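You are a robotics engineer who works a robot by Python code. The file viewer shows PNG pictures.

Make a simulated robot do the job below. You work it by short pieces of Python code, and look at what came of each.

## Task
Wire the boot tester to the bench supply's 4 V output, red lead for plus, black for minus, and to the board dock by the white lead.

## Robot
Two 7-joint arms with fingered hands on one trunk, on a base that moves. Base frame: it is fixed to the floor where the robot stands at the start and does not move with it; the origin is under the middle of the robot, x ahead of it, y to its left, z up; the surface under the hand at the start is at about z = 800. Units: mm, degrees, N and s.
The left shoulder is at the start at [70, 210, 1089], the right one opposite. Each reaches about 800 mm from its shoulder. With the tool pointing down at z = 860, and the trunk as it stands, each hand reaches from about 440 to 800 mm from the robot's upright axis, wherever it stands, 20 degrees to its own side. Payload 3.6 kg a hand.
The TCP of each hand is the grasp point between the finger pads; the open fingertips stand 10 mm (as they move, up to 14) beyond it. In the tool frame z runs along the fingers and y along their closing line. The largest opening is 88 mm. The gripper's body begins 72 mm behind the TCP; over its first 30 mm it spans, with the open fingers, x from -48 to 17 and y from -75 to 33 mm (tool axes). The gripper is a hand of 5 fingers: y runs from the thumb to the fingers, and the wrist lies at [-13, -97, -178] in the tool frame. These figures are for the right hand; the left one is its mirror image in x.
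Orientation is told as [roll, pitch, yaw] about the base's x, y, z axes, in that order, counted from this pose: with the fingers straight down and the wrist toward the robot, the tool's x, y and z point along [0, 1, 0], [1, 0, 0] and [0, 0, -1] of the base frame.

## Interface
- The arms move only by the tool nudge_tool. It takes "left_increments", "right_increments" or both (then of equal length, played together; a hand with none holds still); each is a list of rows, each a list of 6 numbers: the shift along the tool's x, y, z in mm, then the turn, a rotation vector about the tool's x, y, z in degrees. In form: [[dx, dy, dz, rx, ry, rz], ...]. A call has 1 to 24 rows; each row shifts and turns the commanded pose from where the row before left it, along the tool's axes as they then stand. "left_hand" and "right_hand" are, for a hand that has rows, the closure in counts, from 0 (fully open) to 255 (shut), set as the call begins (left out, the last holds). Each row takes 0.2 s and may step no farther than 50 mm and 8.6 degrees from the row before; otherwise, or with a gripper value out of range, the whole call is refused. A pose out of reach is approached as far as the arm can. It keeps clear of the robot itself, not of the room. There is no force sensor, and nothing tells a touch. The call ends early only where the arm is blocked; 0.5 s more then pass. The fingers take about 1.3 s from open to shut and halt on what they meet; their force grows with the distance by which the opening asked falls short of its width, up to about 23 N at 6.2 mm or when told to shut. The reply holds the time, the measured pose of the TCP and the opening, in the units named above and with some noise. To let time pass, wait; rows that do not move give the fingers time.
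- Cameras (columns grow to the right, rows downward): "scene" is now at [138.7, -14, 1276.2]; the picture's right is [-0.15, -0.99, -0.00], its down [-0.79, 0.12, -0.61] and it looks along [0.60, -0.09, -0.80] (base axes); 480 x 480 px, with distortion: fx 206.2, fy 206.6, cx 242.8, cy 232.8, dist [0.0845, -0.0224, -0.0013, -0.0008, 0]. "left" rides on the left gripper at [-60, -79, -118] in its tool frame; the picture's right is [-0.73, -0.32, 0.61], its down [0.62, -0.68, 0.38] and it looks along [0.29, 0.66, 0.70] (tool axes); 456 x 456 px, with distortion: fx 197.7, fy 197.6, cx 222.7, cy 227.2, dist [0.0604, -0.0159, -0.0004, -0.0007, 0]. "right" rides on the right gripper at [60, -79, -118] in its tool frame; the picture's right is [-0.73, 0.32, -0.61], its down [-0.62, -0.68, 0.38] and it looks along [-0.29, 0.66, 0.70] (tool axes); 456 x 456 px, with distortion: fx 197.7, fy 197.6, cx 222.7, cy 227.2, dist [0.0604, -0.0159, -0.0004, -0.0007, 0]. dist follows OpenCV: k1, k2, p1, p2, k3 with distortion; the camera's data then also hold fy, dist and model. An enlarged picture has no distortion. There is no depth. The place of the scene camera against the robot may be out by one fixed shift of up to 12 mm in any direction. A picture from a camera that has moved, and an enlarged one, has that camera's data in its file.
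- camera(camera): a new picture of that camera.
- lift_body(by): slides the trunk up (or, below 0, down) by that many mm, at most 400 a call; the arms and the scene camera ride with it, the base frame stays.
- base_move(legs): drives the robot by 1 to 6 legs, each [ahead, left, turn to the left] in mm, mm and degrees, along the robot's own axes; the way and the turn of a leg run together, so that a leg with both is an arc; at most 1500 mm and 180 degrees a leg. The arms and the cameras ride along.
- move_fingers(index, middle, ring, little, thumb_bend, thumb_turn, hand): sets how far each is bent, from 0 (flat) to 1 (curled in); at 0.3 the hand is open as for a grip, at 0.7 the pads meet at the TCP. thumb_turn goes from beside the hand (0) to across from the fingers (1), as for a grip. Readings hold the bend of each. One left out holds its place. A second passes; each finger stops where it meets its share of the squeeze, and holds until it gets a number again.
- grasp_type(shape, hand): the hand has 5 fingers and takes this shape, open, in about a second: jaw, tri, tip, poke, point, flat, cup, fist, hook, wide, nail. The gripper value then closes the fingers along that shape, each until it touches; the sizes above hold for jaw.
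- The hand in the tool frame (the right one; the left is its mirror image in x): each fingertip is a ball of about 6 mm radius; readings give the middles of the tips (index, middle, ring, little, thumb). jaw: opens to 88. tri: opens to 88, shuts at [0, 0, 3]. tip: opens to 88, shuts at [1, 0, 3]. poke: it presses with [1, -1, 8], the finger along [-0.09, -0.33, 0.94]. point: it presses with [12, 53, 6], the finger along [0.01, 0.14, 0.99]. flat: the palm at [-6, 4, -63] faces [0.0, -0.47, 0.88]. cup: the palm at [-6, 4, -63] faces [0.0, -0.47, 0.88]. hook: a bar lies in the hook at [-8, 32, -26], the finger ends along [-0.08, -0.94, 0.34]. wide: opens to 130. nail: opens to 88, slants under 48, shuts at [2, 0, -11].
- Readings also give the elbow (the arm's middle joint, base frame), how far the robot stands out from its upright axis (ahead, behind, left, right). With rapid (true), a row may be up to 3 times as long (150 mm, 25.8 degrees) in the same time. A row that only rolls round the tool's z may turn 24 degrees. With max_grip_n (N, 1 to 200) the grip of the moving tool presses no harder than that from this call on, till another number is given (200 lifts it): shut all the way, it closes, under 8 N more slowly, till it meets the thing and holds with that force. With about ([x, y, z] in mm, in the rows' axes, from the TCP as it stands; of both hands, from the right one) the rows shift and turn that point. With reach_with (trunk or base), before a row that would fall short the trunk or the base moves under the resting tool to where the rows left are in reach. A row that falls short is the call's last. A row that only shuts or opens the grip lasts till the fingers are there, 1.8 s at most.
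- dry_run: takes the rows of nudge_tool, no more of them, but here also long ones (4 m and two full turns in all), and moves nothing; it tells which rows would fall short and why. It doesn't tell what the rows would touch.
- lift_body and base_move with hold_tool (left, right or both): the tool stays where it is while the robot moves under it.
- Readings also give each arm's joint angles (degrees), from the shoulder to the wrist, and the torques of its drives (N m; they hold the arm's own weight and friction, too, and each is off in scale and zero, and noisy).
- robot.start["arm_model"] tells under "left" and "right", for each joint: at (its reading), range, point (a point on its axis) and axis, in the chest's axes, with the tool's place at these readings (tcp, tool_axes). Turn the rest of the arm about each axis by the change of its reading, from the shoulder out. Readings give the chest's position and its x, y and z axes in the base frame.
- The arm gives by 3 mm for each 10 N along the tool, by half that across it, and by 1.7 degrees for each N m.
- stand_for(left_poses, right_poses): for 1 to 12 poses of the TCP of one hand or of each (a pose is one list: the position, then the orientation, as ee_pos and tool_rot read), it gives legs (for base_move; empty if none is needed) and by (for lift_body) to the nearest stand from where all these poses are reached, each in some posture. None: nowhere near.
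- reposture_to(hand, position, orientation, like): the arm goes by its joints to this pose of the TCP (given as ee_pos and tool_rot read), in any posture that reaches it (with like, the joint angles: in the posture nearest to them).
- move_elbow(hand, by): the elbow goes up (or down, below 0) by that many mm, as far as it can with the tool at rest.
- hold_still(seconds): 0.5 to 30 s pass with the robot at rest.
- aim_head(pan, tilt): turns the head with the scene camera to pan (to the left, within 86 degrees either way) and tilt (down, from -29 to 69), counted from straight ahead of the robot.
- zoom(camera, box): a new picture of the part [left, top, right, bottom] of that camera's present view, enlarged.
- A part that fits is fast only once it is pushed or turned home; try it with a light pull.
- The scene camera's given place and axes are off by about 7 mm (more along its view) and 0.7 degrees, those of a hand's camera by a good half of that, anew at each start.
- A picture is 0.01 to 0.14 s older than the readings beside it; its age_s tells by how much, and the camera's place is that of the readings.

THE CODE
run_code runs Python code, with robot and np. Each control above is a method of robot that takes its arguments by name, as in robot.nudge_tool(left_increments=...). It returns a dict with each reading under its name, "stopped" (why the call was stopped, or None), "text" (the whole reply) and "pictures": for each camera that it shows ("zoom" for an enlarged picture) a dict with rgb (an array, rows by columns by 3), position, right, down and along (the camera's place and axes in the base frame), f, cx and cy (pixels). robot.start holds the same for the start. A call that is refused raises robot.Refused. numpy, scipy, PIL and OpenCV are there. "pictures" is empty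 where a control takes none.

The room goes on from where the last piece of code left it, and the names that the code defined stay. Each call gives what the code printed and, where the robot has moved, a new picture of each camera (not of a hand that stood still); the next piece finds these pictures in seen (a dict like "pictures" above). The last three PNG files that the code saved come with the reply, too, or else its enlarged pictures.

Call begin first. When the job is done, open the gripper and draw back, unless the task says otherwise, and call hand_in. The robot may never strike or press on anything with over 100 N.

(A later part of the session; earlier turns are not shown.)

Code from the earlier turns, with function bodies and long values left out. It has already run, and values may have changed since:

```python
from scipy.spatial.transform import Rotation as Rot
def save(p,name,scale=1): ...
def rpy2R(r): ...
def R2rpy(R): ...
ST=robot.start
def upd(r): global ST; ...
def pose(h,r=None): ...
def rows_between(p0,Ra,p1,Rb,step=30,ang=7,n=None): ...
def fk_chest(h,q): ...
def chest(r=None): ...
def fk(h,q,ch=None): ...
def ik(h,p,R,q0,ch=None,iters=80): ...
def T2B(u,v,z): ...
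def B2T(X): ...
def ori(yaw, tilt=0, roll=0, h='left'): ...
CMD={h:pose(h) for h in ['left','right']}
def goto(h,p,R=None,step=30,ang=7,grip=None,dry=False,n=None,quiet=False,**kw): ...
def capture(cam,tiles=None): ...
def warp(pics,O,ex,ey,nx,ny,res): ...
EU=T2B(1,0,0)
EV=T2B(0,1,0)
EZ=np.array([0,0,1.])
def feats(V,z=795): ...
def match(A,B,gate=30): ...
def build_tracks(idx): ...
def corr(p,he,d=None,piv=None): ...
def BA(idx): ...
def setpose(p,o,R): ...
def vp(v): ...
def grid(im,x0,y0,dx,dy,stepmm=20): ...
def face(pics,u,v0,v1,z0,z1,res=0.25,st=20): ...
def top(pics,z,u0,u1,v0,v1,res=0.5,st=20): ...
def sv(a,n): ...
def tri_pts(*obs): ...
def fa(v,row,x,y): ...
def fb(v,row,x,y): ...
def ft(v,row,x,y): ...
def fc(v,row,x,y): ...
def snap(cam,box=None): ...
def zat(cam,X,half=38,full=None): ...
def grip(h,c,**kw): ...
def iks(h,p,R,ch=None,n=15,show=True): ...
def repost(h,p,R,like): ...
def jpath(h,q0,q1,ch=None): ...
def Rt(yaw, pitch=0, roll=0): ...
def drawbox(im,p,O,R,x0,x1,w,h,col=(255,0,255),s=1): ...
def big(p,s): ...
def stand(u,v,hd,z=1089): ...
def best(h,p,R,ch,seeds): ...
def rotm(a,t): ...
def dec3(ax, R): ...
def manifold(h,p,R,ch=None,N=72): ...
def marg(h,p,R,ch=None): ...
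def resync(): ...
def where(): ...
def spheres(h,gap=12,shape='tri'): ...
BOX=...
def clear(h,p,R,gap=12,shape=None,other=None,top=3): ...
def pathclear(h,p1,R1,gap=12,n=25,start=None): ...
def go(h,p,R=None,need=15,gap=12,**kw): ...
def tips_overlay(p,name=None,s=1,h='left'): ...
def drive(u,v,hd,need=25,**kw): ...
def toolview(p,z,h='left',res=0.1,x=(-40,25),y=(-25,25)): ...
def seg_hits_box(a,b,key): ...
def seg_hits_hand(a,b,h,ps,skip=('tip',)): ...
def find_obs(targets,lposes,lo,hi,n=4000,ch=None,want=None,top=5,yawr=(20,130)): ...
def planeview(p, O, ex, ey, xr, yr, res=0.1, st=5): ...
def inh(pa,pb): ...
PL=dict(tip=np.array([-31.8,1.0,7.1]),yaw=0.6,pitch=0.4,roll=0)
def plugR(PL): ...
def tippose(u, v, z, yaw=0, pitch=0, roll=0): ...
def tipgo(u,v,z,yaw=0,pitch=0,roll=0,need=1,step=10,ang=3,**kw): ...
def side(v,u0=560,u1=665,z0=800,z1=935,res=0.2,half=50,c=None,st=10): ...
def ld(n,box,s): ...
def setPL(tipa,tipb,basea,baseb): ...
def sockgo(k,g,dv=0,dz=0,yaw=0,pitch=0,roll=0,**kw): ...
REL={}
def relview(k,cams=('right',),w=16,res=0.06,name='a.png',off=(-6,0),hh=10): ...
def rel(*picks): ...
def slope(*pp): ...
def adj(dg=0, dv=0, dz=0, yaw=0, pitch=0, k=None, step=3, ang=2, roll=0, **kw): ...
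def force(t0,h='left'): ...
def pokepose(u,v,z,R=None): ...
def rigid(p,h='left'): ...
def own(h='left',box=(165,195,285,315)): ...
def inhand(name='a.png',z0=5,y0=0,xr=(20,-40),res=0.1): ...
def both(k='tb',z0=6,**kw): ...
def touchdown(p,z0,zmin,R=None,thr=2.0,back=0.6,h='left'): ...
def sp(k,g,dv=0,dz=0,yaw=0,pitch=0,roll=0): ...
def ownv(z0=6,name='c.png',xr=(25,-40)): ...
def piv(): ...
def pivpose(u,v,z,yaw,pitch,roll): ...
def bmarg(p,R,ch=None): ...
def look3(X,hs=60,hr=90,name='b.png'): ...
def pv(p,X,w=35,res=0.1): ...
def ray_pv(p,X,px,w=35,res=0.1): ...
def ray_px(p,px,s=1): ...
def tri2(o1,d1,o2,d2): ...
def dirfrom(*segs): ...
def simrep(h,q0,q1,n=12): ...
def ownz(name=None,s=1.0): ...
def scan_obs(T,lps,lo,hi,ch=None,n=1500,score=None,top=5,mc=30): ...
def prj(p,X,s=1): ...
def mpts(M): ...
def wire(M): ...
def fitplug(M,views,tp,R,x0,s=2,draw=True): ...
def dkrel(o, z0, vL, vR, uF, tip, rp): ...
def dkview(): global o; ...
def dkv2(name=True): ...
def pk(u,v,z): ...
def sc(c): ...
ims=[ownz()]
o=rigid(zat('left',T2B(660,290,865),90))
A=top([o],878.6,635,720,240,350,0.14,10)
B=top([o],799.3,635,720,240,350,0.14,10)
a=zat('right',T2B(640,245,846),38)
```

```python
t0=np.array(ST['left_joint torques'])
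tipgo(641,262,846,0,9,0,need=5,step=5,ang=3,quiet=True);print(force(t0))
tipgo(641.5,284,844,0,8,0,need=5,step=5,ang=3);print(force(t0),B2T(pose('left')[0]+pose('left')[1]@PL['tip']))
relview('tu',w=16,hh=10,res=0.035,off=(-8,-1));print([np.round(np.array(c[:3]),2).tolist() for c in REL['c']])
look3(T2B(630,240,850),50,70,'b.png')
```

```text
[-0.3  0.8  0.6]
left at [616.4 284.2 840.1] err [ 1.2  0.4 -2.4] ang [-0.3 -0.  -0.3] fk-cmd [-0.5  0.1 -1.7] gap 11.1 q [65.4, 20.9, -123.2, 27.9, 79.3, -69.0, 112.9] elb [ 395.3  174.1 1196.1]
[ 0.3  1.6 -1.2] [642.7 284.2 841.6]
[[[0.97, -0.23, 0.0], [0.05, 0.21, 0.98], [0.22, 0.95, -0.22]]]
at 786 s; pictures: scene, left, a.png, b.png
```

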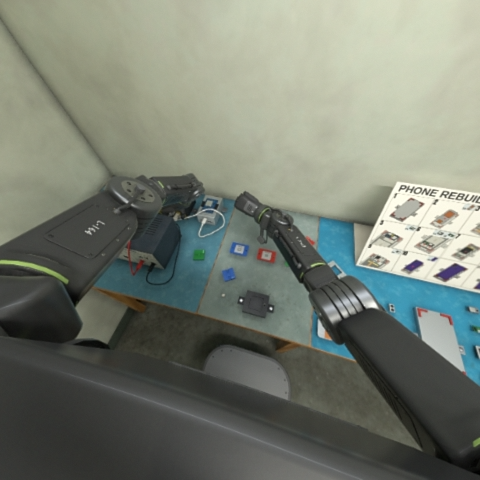

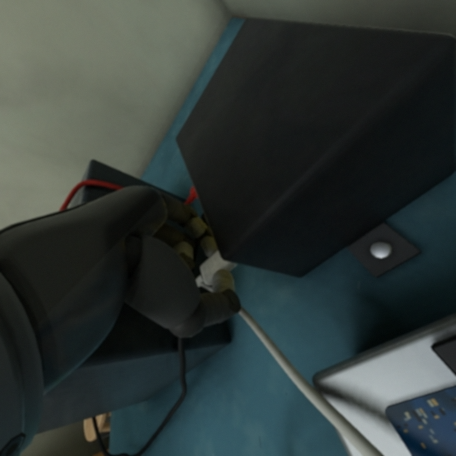

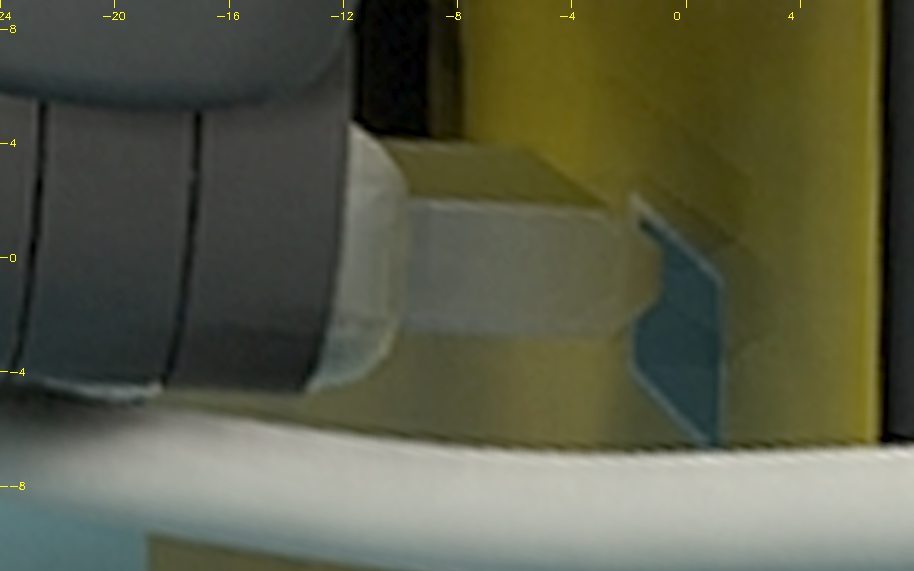

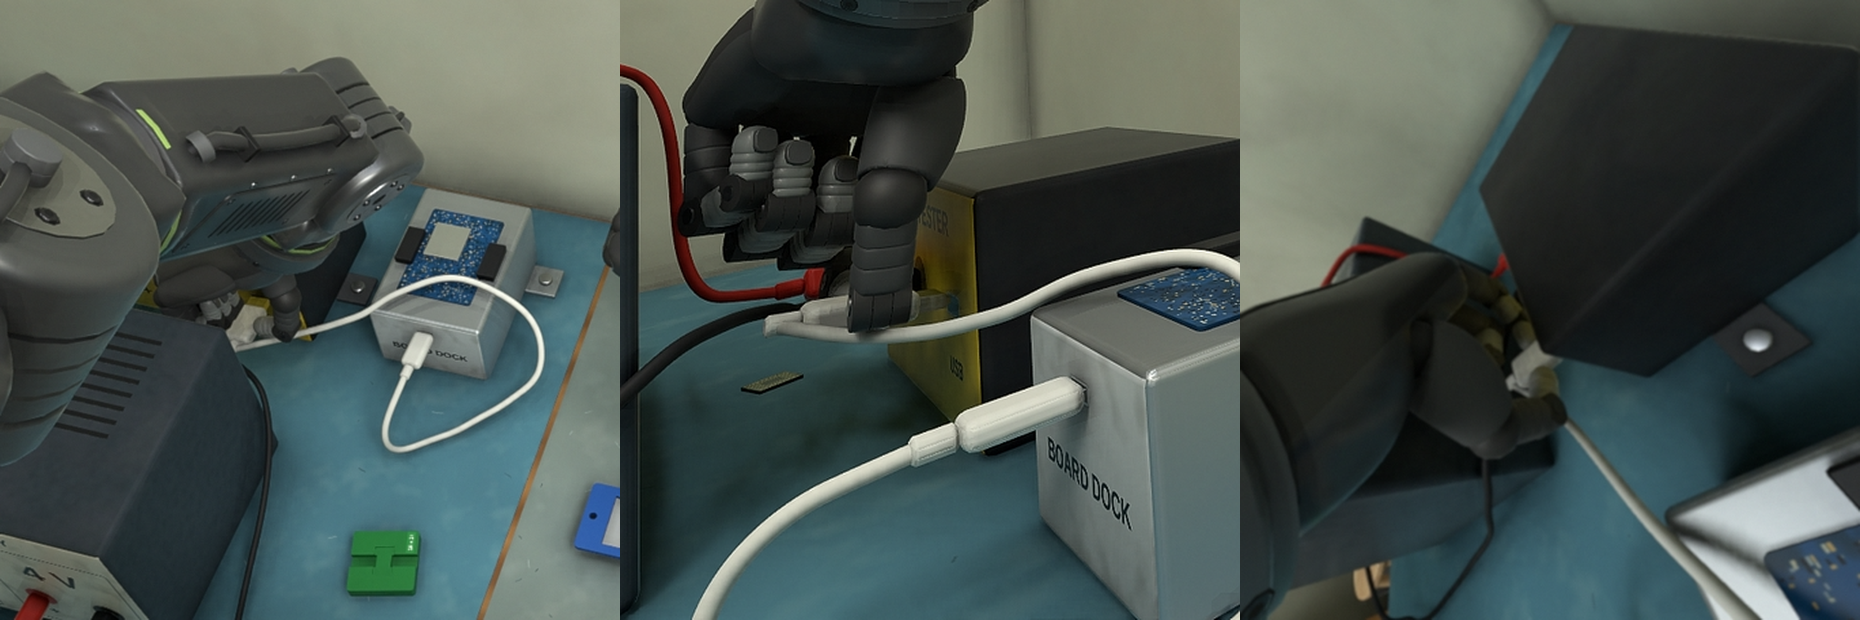

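```python
print(ST['left_ee_pos'] if 'left_ee_pos' in ST else list(ST.keys()))
adj(0,0.8,-3,0,-4,k='tu')
print(force(t0))
relview('tu',w=16,hh=10,res=0.035,off=(-8,-1))
```

```text
[678.7, 6.6, 840.1]
left at [616.5 284.3 835.3] err [ 1.3 -0.4 -2.4] ang [-0.4 -0.2 -0.3] fk-cmd [-1.1  0.6 -1.4] gap 11.1 q [67.3, 25.1, -124.6, 37.5, 75.8, -65.8, 121.7] elb [ 395.2  196.9 1205.3]
[-0.2  0.1  0. ]
at 787 s; pictures: scene, left, a.png
```

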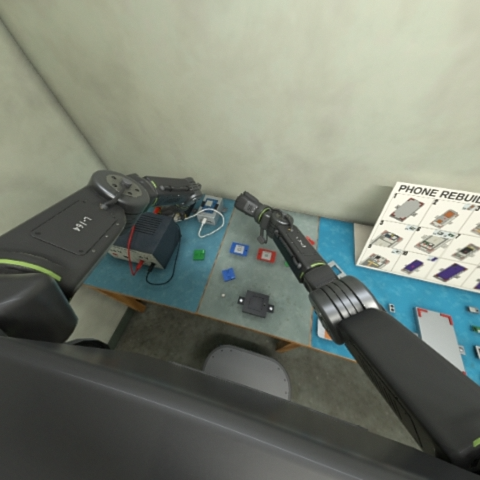

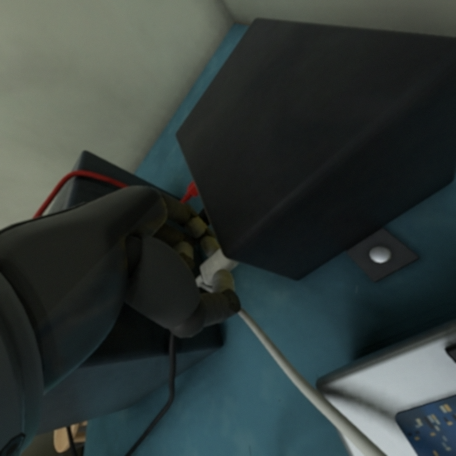

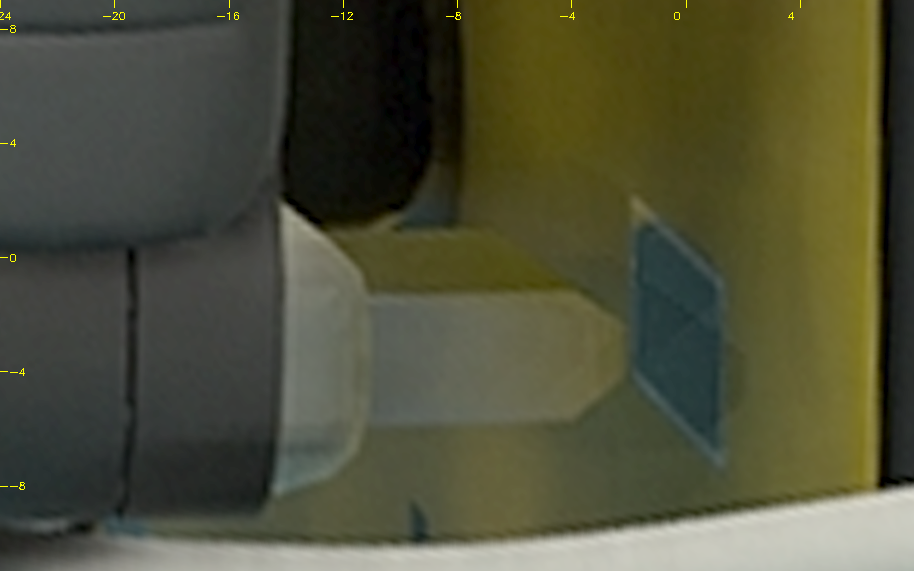

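```python
import inspect
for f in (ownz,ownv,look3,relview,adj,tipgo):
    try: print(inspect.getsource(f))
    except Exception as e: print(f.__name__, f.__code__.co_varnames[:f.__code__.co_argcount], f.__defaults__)
print(PL)
print(tippose())
```

```text
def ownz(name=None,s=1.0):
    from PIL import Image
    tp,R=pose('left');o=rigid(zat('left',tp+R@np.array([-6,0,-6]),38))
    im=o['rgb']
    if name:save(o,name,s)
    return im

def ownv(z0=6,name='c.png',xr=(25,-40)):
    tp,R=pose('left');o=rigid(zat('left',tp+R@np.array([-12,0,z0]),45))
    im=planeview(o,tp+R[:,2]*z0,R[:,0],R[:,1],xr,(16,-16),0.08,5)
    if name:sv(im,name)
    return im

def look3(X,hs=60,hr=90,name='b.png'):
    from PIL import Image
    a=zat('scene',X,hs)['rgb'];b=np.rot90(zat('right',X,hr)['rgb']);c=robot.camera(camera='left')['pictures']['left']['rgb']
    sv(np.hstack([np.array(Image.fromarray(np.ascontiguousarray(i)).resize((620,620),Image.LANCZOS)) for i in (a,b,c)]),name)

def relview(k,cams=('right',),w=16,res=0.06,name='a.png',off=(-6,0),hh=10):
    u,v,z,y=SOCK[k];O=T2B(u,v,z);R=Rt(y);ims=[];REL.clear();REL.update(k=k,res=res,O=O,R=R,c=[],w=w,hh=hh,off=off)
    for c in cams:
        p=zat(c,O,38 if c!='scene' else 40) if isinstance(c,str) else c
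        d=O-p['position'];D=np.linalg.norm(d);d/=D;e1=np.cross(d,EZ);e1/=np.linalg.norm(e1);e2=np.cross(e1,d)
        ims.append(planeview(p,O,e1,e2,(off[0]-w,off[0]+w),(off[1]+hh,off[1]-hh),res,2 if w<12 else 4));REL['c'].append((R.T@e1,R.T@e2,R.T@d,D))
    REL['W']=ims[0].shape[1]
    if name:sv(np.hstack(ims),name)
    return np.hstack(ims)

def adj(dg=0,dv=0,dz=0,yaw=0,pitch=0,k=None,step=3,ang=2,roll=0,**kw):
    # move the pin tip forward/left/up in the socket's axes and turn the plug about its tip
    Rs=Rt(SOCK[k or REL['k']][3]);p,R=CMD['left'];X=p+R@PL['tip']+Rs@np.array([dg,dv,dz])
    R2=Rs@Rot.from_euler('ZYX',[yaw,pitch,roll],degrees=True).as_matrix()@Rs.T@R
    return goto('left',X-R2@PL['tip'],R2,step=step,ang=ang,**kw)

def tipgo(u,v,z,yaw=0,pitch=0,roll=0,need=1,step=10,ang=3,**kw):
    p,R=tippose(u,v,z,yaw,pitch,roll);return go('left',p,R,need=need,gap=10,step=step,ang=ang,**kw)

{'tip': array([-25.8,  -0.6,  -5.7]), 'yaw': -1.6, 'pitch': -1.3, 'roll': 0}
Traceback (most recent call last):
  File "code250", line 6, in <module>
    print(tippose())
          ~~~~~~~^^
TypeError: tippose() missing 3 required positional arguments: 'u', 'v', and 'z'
at 787 s; pictures: none, as the robot has not moved
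```

```python
ownz('a.png',1.6)
X=T2B(645,284.6,841.6)
save(zat('scene',X,45),'b.png',1.5)
p,R=pose('left');print(B2T(p+R@PL['tip']), B2T(p))
```

```text
[642.7 284.3 838.7] [616.5 284.3 835.3]
at 787 s; pictures: a.png, b.png
```

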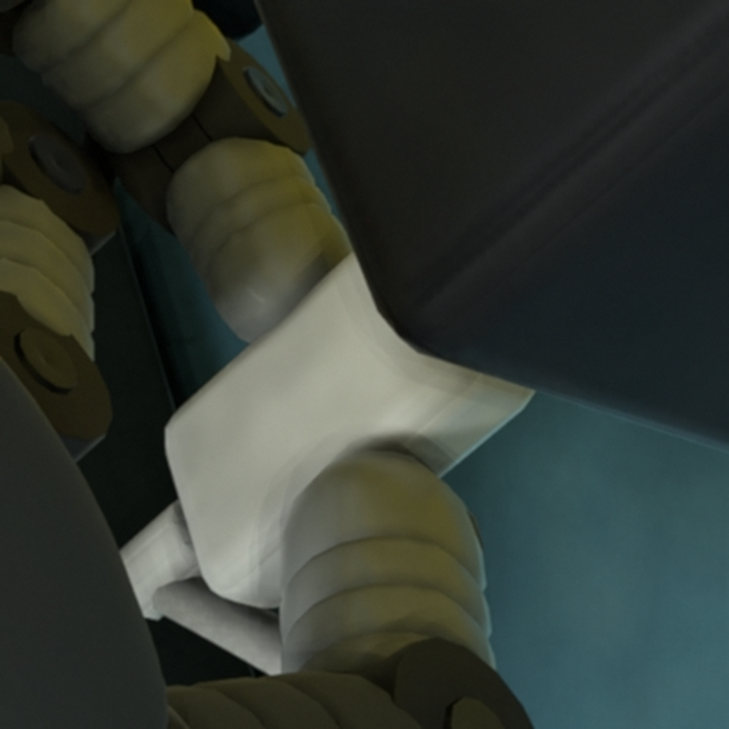

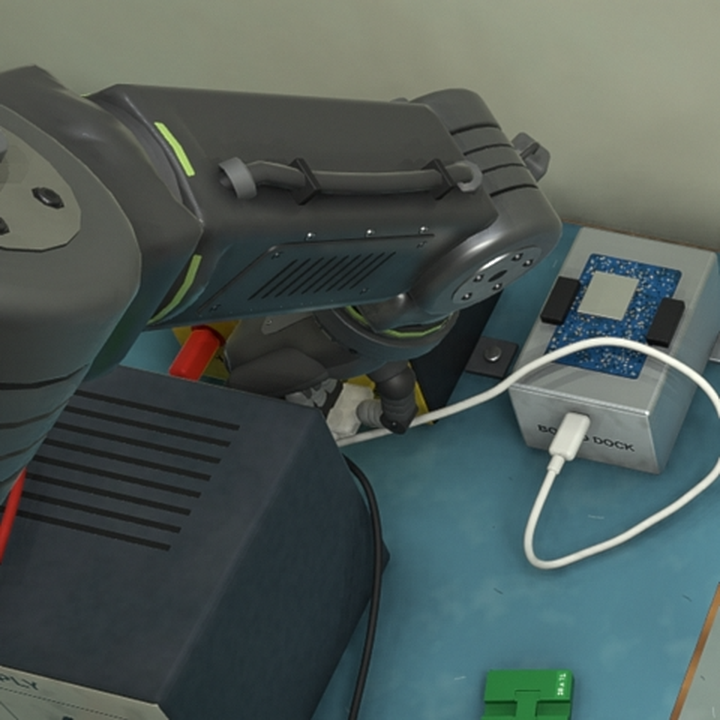

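```python
t0=np.array(ST['left_joint torques'])
adj(1.3,0.6,0,0,-0.5,k='tu');print(force(t0))
adj(1.3,0,0,0,0,k='tu');print(force(t0))
relview('tu',w=16,hh=10,res=0.035,off=(-8,-1))
```

```text
left at [617.3 285.9 834.9] err [ 0.7  0.6 -2.6] ang [-0.5 -0.2 -0.3] fk-cmd [-1.4  0.3 -1.7] gap 11.1 q [67.2, 25.1, -124.5, 37.4, 75.6, -65.5, 122.0] elb [ 390.5  197.8 1204.2]
[-0.1  0.2  0.2]
left at [619.3 284.9 835.7] err [ 1.4 -0.4 -1.8] ang [-0.5 -0.2 -0.3] fk-cmd [-0.9  0.6 -1.3] gap 11.1 q [66.9, 24.6, -124.2, 36.1, 75.8, -65.5, 121.1] elb [ 392.7  196.2 1203.5]
[ 0.3  0.4 -0.9]
at 789 s; pictures: scene, left, a.png
```

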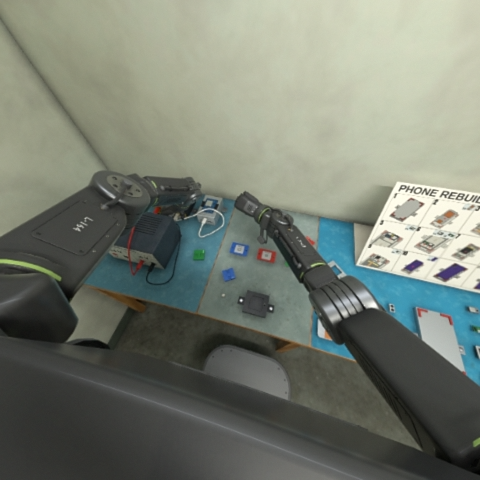

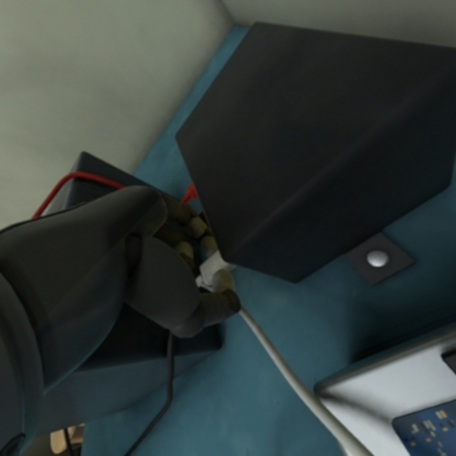

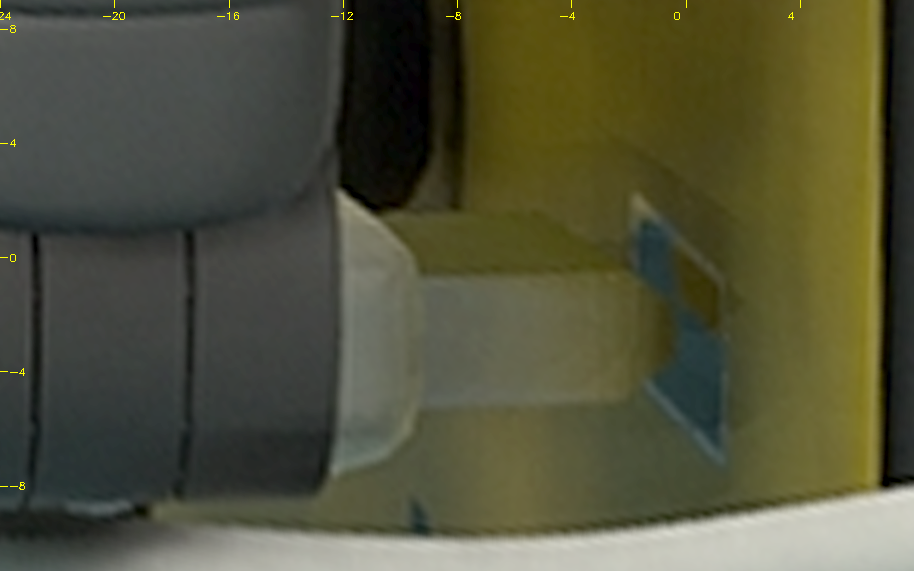

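```python
adj(0.6,-0.3,-0.8,0,0,k='tu');print(force(t0))
adj(1.3,0,0,0,0,k='tu');print(force(t0))
adj(1.3,0,0,0,0,k='tu');print(force(t0))
relview('tu',w=16,hh=10,res=0.035,off=(-8,-1))
```

```text
left at [619.  285.7 833.3] err [ 0.5  0.8 -3.4] ang [-0.5 -0.1 -0.2] fk-cmd [-1.4  0.9 -1.6] gap 11.1 q [66.6, 24.3, -124.1, 35.4, 75.9, -65.4, 120.8] elb [ 392.3  193.3 1203.4]
[ 0.2  0.5 -0.8]
left at [620.1 285.9 834. ] err [ 0.3  0.9 -2.7] ang [-0.5 -0.1 -0.2] fk-cmd [-0.8  1.  -1.2] gap 11.0 q [66.4, 23.9, -123.9, 34.4, 76.1, -65.3, 120.2] elb [ 394.6  192.5 1201.4]
[ 0.6  0.1 -0.1]
left at [621.8 285.7 834. ] err [ 0.7  0.7 -2.7] ang [-0.4 -0.3 -0.2] fk-cmd [-2.1  0.6 -1.7] gap 11.0 q [66.1, 23.5, -123.7, 33.5, 76.3, -65.3, 119.7] elb [ 392.6  189.  1199.5]
[ 2.5  0.1 -0.4]
at 790 s; pictures: scene, a.png
```

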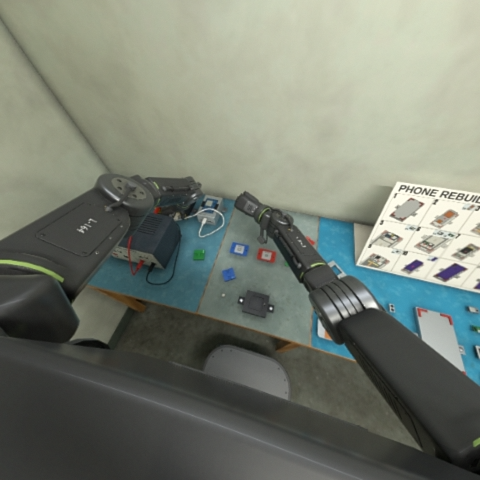

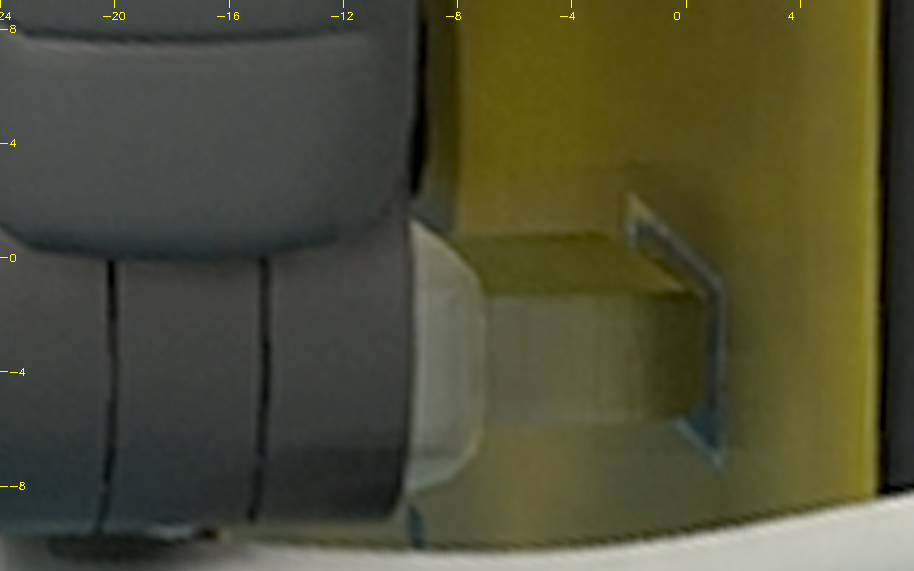

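```python
upd(robot.nudge_tool(left_increments=[[0]*6]*2,left_hand=255,max_grip_n=16));print(force(t0))
for i in range(3):
    adj(1.2,0,0,0,0,k='tu');F=force(t0);print(F)
    if F[0]>8.5:break
relview('tu',w=16,hh=10,res=0.035,off=(-8,-1))
ownz('b.png',1.3)
```

```text
[0.8 0.1 0.1]
left at [622.1 286.1 834.1] err [-0.2  1.2 -2.6] ang [-0.4 -0.3 -0.2] fk-cmd [-1.9  1.  -0.9] gap 10.6 q [66.0, 23.2, -123.6, 32.7, 76.5, -65.3, 119.2] elb [ 394.4  186.  1198.3]
[ 2.9  0.2 -0.7]
left at [623.3 286.8 833.7] err [-0.2  1.8 -3. ] ang [-0.4 -0.3 -0.2] fk-cmd [-1.4  0.5 -1.9] gap 10.2 q [65.3, 22.3, -123.2, 30.6, 76.8, -65.1, 118.0] elb [ 394.   185.9 1192.5]
[ 4.4  0.6 -1.6]
left at [624.3 285.  835.1] err [-0.4 -0.  -1.6] ang [-0.4 -0.3 -0.2] fk-cmd [-1.5  0.9 -1.4] gap 10.2 q [65.2, 22.1, -123.0, 30.0, 76.9, -65.1, 117.7] elb [ 392.7  182.6 1192.7]
[ 4.6  0.1 -1.1]
at 793 s; pictures: scene, left, a.png, b.png
```

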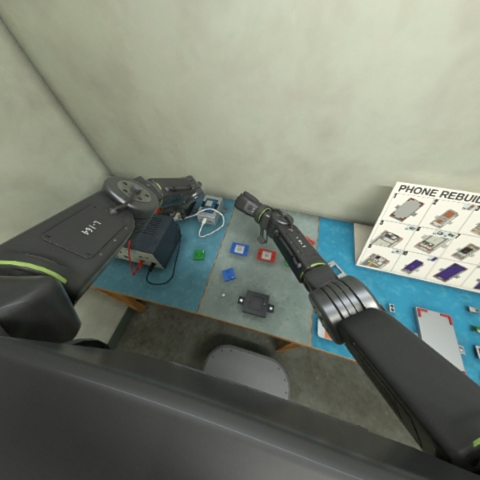

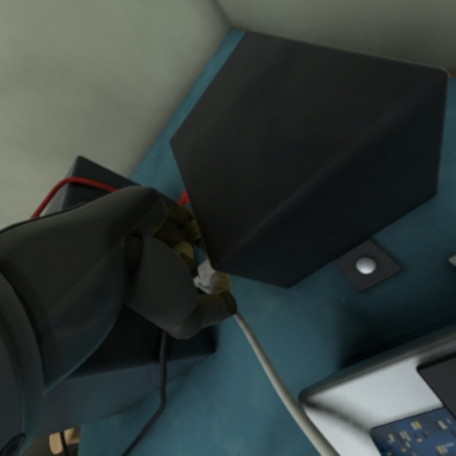

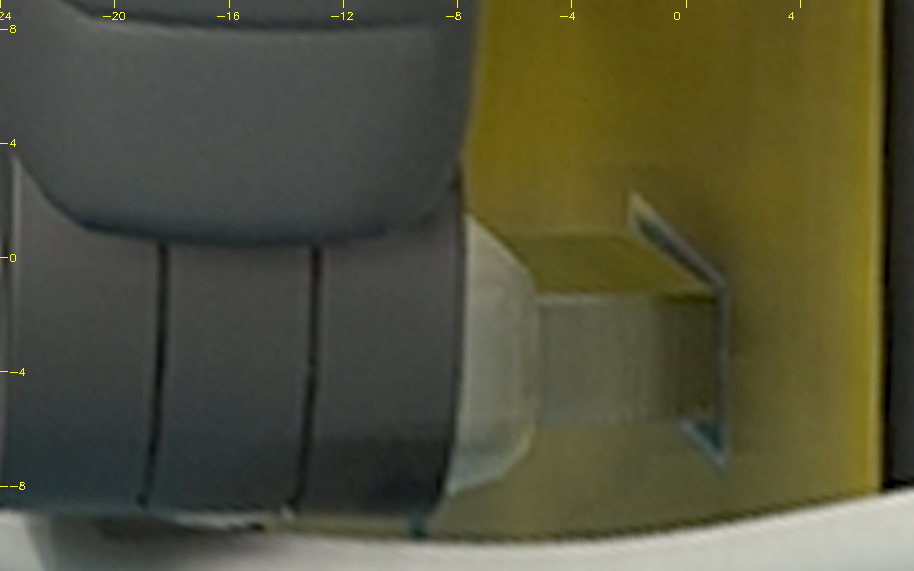

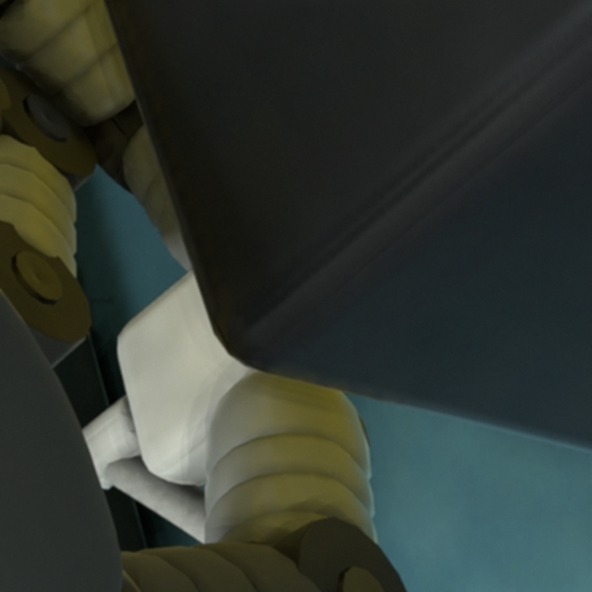

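```python
for i in range(4):
    adj(1.1,0,0,0,0,k='tu');F=force(t0);print(F)
    if F[0]>9.5:break
relview('tu',w=16,hh=10,res=0.035,off=(-8,-1))
ownz('b.png',1.3)
```

```text
left at [625.7 284.9 833.9] err [-0.1 -0.1 -2.8] ang [-0.4 -0.3 -0.1] fk-cmd [-1.6  0.7 -0.8] gap 10.2 q [65.1, 21.8, -122.9, 29.3, 77.1, -65.1, 117.2] elb [ 393.4  181.3 1191.8]
[ 4.6 -0.1 -1. ]
left at [627.1 287.  833.5] err [ 0.2  2.  -3.2] ang [-0.4 -0.3 -0.1] fk-cmd [-1.9  1.1 -2.3] gap 10.2 q [64.3, 20.8, -122.5, 26.8, 77.5, -64.9, 115.9] elb [ 393.7  175.8 1188.3]
[ 6.7 -0.6 -1.4]
left at [626.7 286.8 834.2] err [-1.3  1.8 -2.5] ang [-0.3 -0.3 -0.2] fk-cmd [-1.4  0.8 -1.4] gap 10.1 q [64.1, 20.3, -122.2, 25.6, 77.7, -64.9, 115.1] elb [ 394.6  173.5 1187.9]
[ 7.3 -1.3  0.7]
left at [626.8 286.5 834. ] err [-2.3  1.6 -2.7] ang [-0.3 -0.3 -0.1] fk-cmd [-2.2  1.9 -1.5] gap 10.1 q [63.7, 19.8, -122.0, 24.2, 77.9, -64.8, 114.3] elb [ 392.3  171.6 1182.5]
[ 9.1 -0.3 -1.4]
at 795 s; pictures: scene, left, a.png, b.png
```

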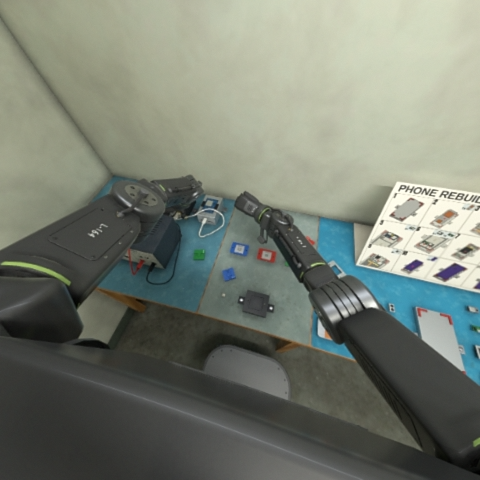

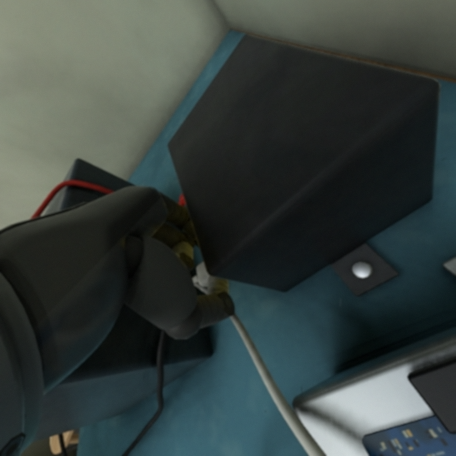

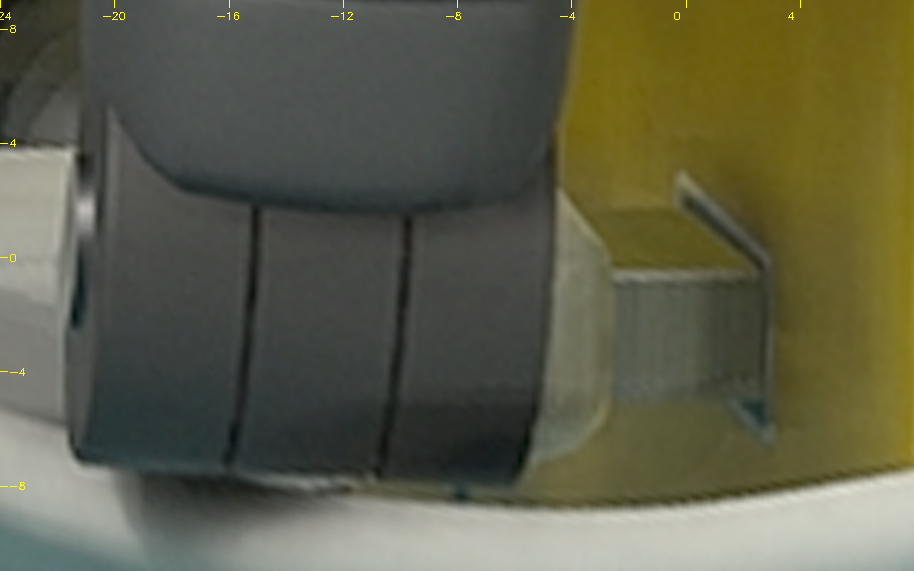

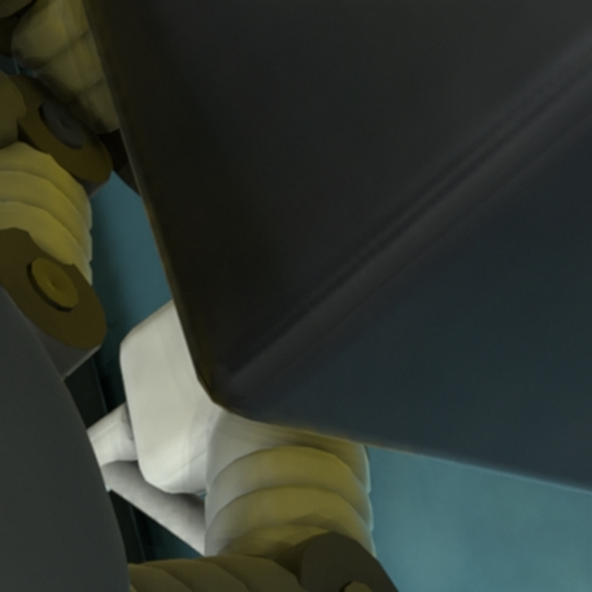

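```python
p,R=CMD['left']
d=R.T@(Rt(0)@np.array([1.,0,0]))
r=robot.dry_run(left_increments=[list(d*2)+[0,0,0]]*6)
print(r['text'])
print(ST['left_joint torques'], [ (k,ST[k]) for k in ST if 'chest' in k])
print(robot.start['arm_model']['left'][3] if isinstance(robot.start['arm_model']['left'],list) else robot.start['arm_model']['left'])
```

```text
left hand would fall short: row 5 (row 5: the arm is stretched; short by 3.0 mm and 0.0 degrees; the last pose is in reach with the trunk moved by -150.0 mm; with reach_with the robot looks for a place from which the rows are in reach)
left fingertips at the last pose, as now bent (base frame): [[709.0, 5.0, 844.0], [699.0, -3.0, 884.0], [686.0, 0.0, 891.0], [677.0, 3.0, 895.0], [698.0, -15.0, 846.0]]
[20.0, -1.11, 2.76, -3.16, -0.47, 1.5, 0.13] [('chest position', [11.9, -133.6, 1331.0]), ('chest axes', [[0.9098, -0.415, -0.0016], [0.415, 0.9098, -0.0013], [0.002, 0.0005, 1.0]])]
{'at': [128.7, 37.78, -100.09, 93.97, 90.66, -80.89, 56.09], 'range': [[-66.0, 170.0], [-23.0, 147.0], [-147.0, 147.0], [2.0, 144.0], [-164.0, 164.0], [-81.0, 81.0], [-172.0, 172.0]], 'point': [[67.5, 143.0, 0.2], [67.5, 211.0, 0.2], [124.2, 267.4, 45.7], [273.3, 376.3, 159.2], [342.2, 316.3, 193.4], [448.3, 154.2, 234.4], [481.5, 154.2, 190.6]], 'axis': [[0.0, -1.0, 0.0006], [-0.6271, 0.0005, 0.779], [-0.6157, -0.6129, -0.4953], [0.5338, 0.1379, -0.8343], [-0.5356, 0.8186, -0.2074], [-0.6605, -0.5591, -0.5012], [-0.6044, -0.0001, 0.7966]], 'slides': [False, False, False, False, False, False, False], 'tcp': [545.8, 141.6, 56.9], 'tool_axes': [[-0.0013, 1.0, -0.0008], [1.0, 0.0013, 0.0033], [0.0033, -0.0008, -1.0]]}
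at 795 s; pictures: scene
```

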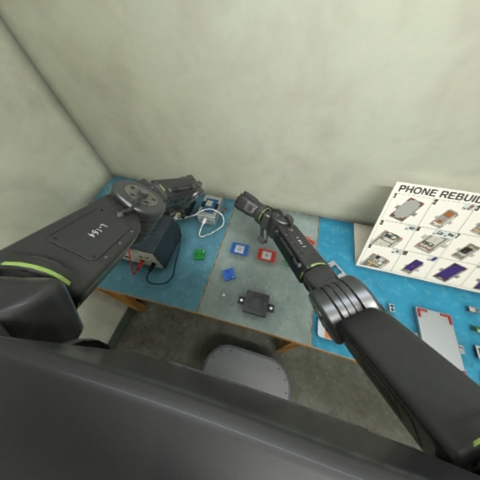

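```python
adj(-2.4,0,0,0,0,k='tu');print(force(t0))
upd(robot.nudge_tool(left_increments=[[0]*6]*3,left_hand=205));print(ST['left_gripper opening'] if 'left_gripper opening' in ST else [(k,ST[k]) for k in ST if 'open' in k or 'grip' in k],force(t0))
upd(robot.nudge_tool(left_increments=[[0]*6]*3,left_hand=192));print([(k,ST[k]) for k in ST if 'open' in k or 'grip' in k],force(t0))
relview('tu',w=22,hh=14,res=0.05,off=(-14,-1))
ownz('b.png',1.3)
```

```text
left at [626.6 286.1 834.3] err [-0.1  1.1 -2.4] ang [-0.3 -0.3 -0.2] fk-cmd [ 0.2  1.7 -1.8] gap 10.1 q [64.7, 21.3, -122.5, 28.0, 77.1, -65.0, 116.6] elb [ 392.1  178.  1190.3]
[ 2.6 -0.7 -0.2]
[] [ 0.4  0.8 -0.6]
[] [ 0.4  1.  -0.9]
at 798 s; pictures: scene, left, a.png, b.png
```

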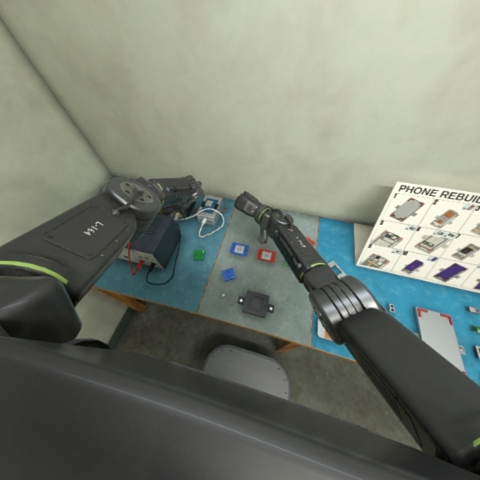

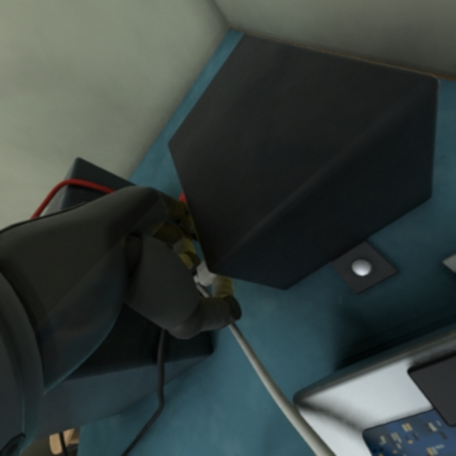

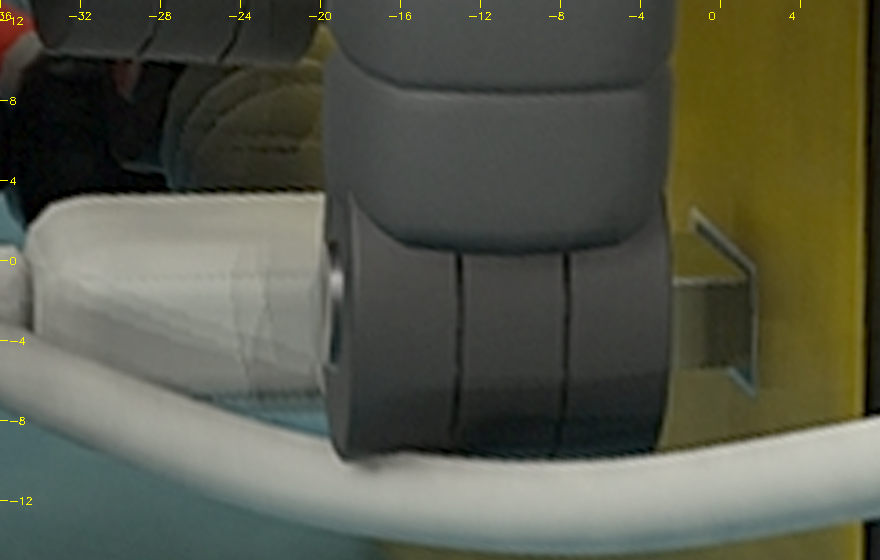

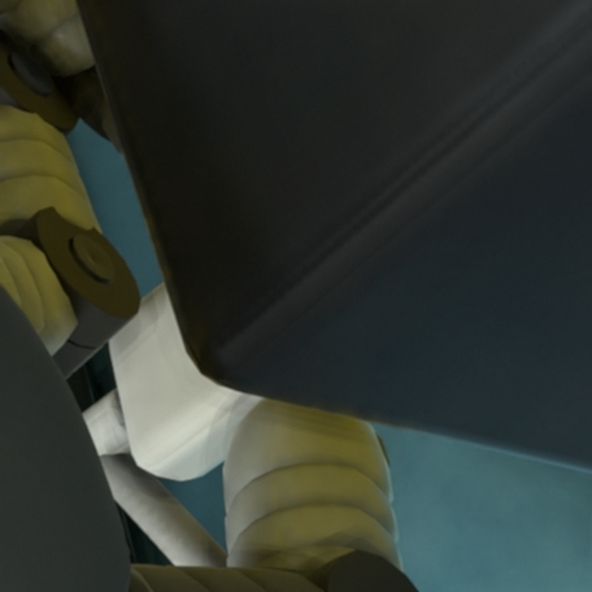

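```python
print([k for k in ST if k.startswith('left')])
p,R=pose('left')
tips=np.array([ST[k] for k in ST if k.startswith('left') and 'tip' in k][0]);print(tips)
print('tips table',B2T(tips)); print('tips tool',(tips-p)@R)
print(BOX)
print(B2T(R.T))
```

```text
['left_ee_pos', 'left_tool_rot', 'left_finger_gap', 'left_shape', 'left_bend', 'left_fingertips', 'left_joint angles', 'left_joint torques', 'left_elbow', "left joints allow a turn about the tool's z of"]
[[ -2.3  17.6  -9.8]
 [  7.1  -2.8 -40.1]
 [ 21.1  -5.8 -46.9]
 [ 30.1  -7.9 -51.7]
 [ -3.  -17.1 -11.6]]
tips table [[ -9.3  15.1  -9.8]
 [  7.6   0.4 -40.1]
 [ 21.6   3.4 -46.9]
 [ 30.7   5.1 -51.7]
 [  4.3 -16.8 -11.6]]
tips tool [[ 571.1 -249.1  895.7]
 [ 552.1 -264.1  924.6]
 [ 537.5 -261.4  930.2]
 [ 528.1 -259.8  934.2]
 [ 558.2 -281.4  896.6]]
{'table': ((546, 0, 749), (246, 3000, 50), 0), 'wall': ((893, 0, 1000), (100, 3000, 2000), 0), 'lwall': ((0, 790, 1000), (3000, 100, 2000), 0), 'supply': ((494.5, 346.5, 862), (74, 98.5, 63), -1.8), 'tester': ((696, 327, 839), (48.5, 68, 39.5), 0), 'dock': ((692, 171.6, 828), (45, 37, 29), 0), 'poster': ((690, -640, 930), (110, 240, 170), 0)}
[[-1.  -0.   0.1]
 [-0.   1.  -0. ]
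 [-0.1 -0.  -1. ]]
at 798 s; pictures: none, as the robot has not moved
```

```python
p,R=CMD['left'];print(B2T(p),B2T(R.T), ST['left_joint angles'])
```

```text
[626.7 285.  836.7] [[-1.  -0.   0.1]
 [-0.   1.   0. ]
 [-0.1  0.  -1. ]] [64.8, 21.4, -122.5, 28.2, 77.1, -65.1, 116.5]
at 798 s; pictures: none, as the robot has not moved
```

```python
print(np.round(np.array([B2T(R[:,i]) for i in range(3)]),3))
Rcur=CMD['left'][1]
def nailpose(u,v,z,tilt,yaw=0):
    # (u,v,z) midpoint of the nail tips ; tilt: nose-down
    R0=np.array([T2B(-1,0,0),T2B(0,1,0),T2B(0,0,-1)]).T if np.allclose(T2B(0,0,0),0) else np.array([-EU,EV,-EZ]).T
    Rs=Rt(0);R=Rs@Rot.from_euler('ZYX',[yaw,tilt,0],degrees=True).as_matrix()@Rs.T@R0
    return T2B(u,v,z)-R@np.array([-2.6,0,-10.7]),R
pc,Rc=CMD['left'];print('tips cmd',B2T(pc+Rc@np.array([-2.6,0,-10.7])))
print('rel rot',Rot.from_matrix(Rt(0).T@Rc@nailpose(0,0,0,0)[1].T@Rt(0)).as_euler('ZYX',degrees=True))
c,C=chest()
for tilt in (12,16,20,25):
  for u in (604,612):
    p,R=nailpose(u,285,846,tilt)
    print(tilt,u,B2T(p),clear('left',p,R,gap=10),[bmarg(p,R,(c+np.array([0,0,dz]),C))[0] for dz in (0,-30,-60,-90,-120)])
```

```text
[[-1.  -0.   0.1]
 [-0.   1.   0. ]
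 [-0.1  0.  -1. ]]
tips cmd [630.2 285.1 847.1]
rel rot [1.6 4.8 0.1]
12 604 [599.2 285.  836.1] [(-4.8, 'supply', 'lit'), (24.6, 'tester', 'f'), (26.5, 'table', 'tip')] [12, 10, 9, 6, 4]
12 612 [607.2 285.  836.1] [(3.2, 'supply', 'lit'), (17.4, 'tester', 'f'), (26.5, 'table', 'tip')] [13, 11, 8, 7, 4]
16 604 [598.6 285.  836.4] [(-2.1, 'supply', 'lit'), (20.9, 'tester', 'f'), (26.3, 'table', 'tip')] [-99, 8, 7, 4, 3]
16 612 [606.6 285.  836.4] [(5.9, 'supply', 'lit'), (15.6, 'tester', 'f'), (26.3, 'table', 'tip')] [-99, 8, 6, 5, 2]
20 604 [597.9 285.  836.8] [(0.8, 'supply', 'lit'), (17.1, 'tester', 'f'), (26.3, 'table', 'tip')] [-99, 6, 5, 2, 2]
20 612 [605.9 285.  836.8] [(8.8, 'supply', 'lit'), (12.3, 'tester', 'f'), (26.3, 'table', 'tip')] [-99, -99, 4, 3, 1]
25 604 [597.1 285.  837.4] [(4.5, 'supply', 'lit'), (12.4, 'tester', 'f'), (26.3, 'table', 'tip')] [-99, -99, 1, 0, -1]
25 612 [605.1 285.  837.4] [(8.3, 'tester', 'f'), (12.5, 'supply', 'lit'), (26.3, 'table', 'tip')] [-99, -99, -99, 0, -1]
at 798 s; pictures: none, as the robot has not moved
```

```python
print([(k,ST[k]) for k in ST if not k.startswith('left') and not k.startswith('right') and k not in('text','pictures')])
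print(where())
for tilt in (18,):
  for u in (605,614):
    p,R=nailpose(u,285,846,tilt)
    for du in (0,20,40):
      for dv in (-40,0,40):
        print(tilt,u,du,dv,[bmarg(p,R,(c+EU*du+EV*dv+np.array([0,0,dz]),C))[0] for dz in (20,0,-20,-40,-60)])
p,R=nailpose(620,285,846,8);print(clear('left',p,R,gap=10),bmarg(p,R))
p,R=nailpose(629,285,846,8);print(clear('left',p,R,gap=10),bmarg(p,R))
```

```text
[('stopped', None), ('time_s', 797.6), ('trunk travel left (down, up)', [-867.0, 73.0]), ('robot x, y, heading', [7.6, -133.2, -24.4]), ('stands out', [653.0, 267.0, 459.0, 272.0]), ('chest position', [13.2, -133.6, 1330.8]), ('chest axes', [[0.9098, -0.4151, -0.0033], [0.415, 0.9098, -0.0012], [0.0035, -0.0003, 1.0]]), ('head pan, tilt', [15.1, 58.1])]
(np.float64(61.53386099060676), np.float64(-118.37898441695081), -0.1999999999999993)
18 605 0 -40 [-99, -99, -99, 8, 8]
18 605 0 0 [-99, -99, 8, 7, 5]
18 605 0 40 [-99, -99, 6, 5, 4]
18 605 20 -40 [-99, 11, 10, 8, 8]
18 605 20 0 [-99, 9, 8, 7, 5]
18 605 20 40 [9, 8, 6, 5, 4]
18 605 40 -40 [13, 11, 10, 8, 7]
18 605 40 0 [10, 10, 7, 7, 6]
18 605 40 40 [9, 8, 6, 6, 4]
18 614 0 -40 [-99, -99, -99, -99, 6]
18 614 0 0 [-99, -99, -99, 6, 6]
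18 614 0 40 [-99, -99, 5, 4, 4]
18 614 20 -40 [-99, -99, 9, 9, 7]
18 614 20 0 [-99, 9, 8, 6, 6]
18 614 20 40 [-99, 7, 6, 5, 4]
18 614 40 -40 [12, 12, 10, 9, 7]
18 614 40 0 [10, 9, 9, 6, 6]
18 614 40 40 [9, 8, 6, 5, 5]
[(8.7, 'supply', 'lit'), (10.7, 'tester', 'f'), (26.7, 'table', 'tip')] (15, [66.0, 21.0, -129.0, 29.0, 83.0, -66.0, 114.0])
[(1.7, 'tester', 'f'), (17.7, 'supply', 'lit'), (26.7, 'table', 'tip')] (-99, None)
at 798 s; pictures: none, as the robot has not moved
```

```python
p,R=nailpose(618,285.3,847.5,6,1)
goto('left',p,R,step=3,ang=1);print(force(t0))
r=robot.lift_body(by=-55,hold_tool='both');upd(r);print(r['stopped'])
print(B2T(pose('left')[0]),B2T(CMD['left'][0]),ST['left_joint angles'],ST['chest position'])
relview('tu',w=28,hh=16,res=0.06,off=(-22,-1))
ownz('b.png',1.3)
```

```text
left at [614.7 284.2 833.8] err [ 0.4 -1.1 -3.3] ang [-0.4 -0.3 -0.2] fk-cmd [-1.9  1.  -1.9] gap 21.6 q [66.8, 25.1, -123.5, 36.9, 75.3, -66.2, 120.3] elb [ 392.3  198.1 1203.5]
[-0.6 -0.2  0.6]
None
[614.3 286.7 834.5] [614.3 285.2 837.1] [76.9, 32.6, -126.0, 54.2, 74.0, -71.4, 125.5] [14.0, -133.4, 1278.9]
at 800 s; pictures: scene, left, a.png, b.png
```

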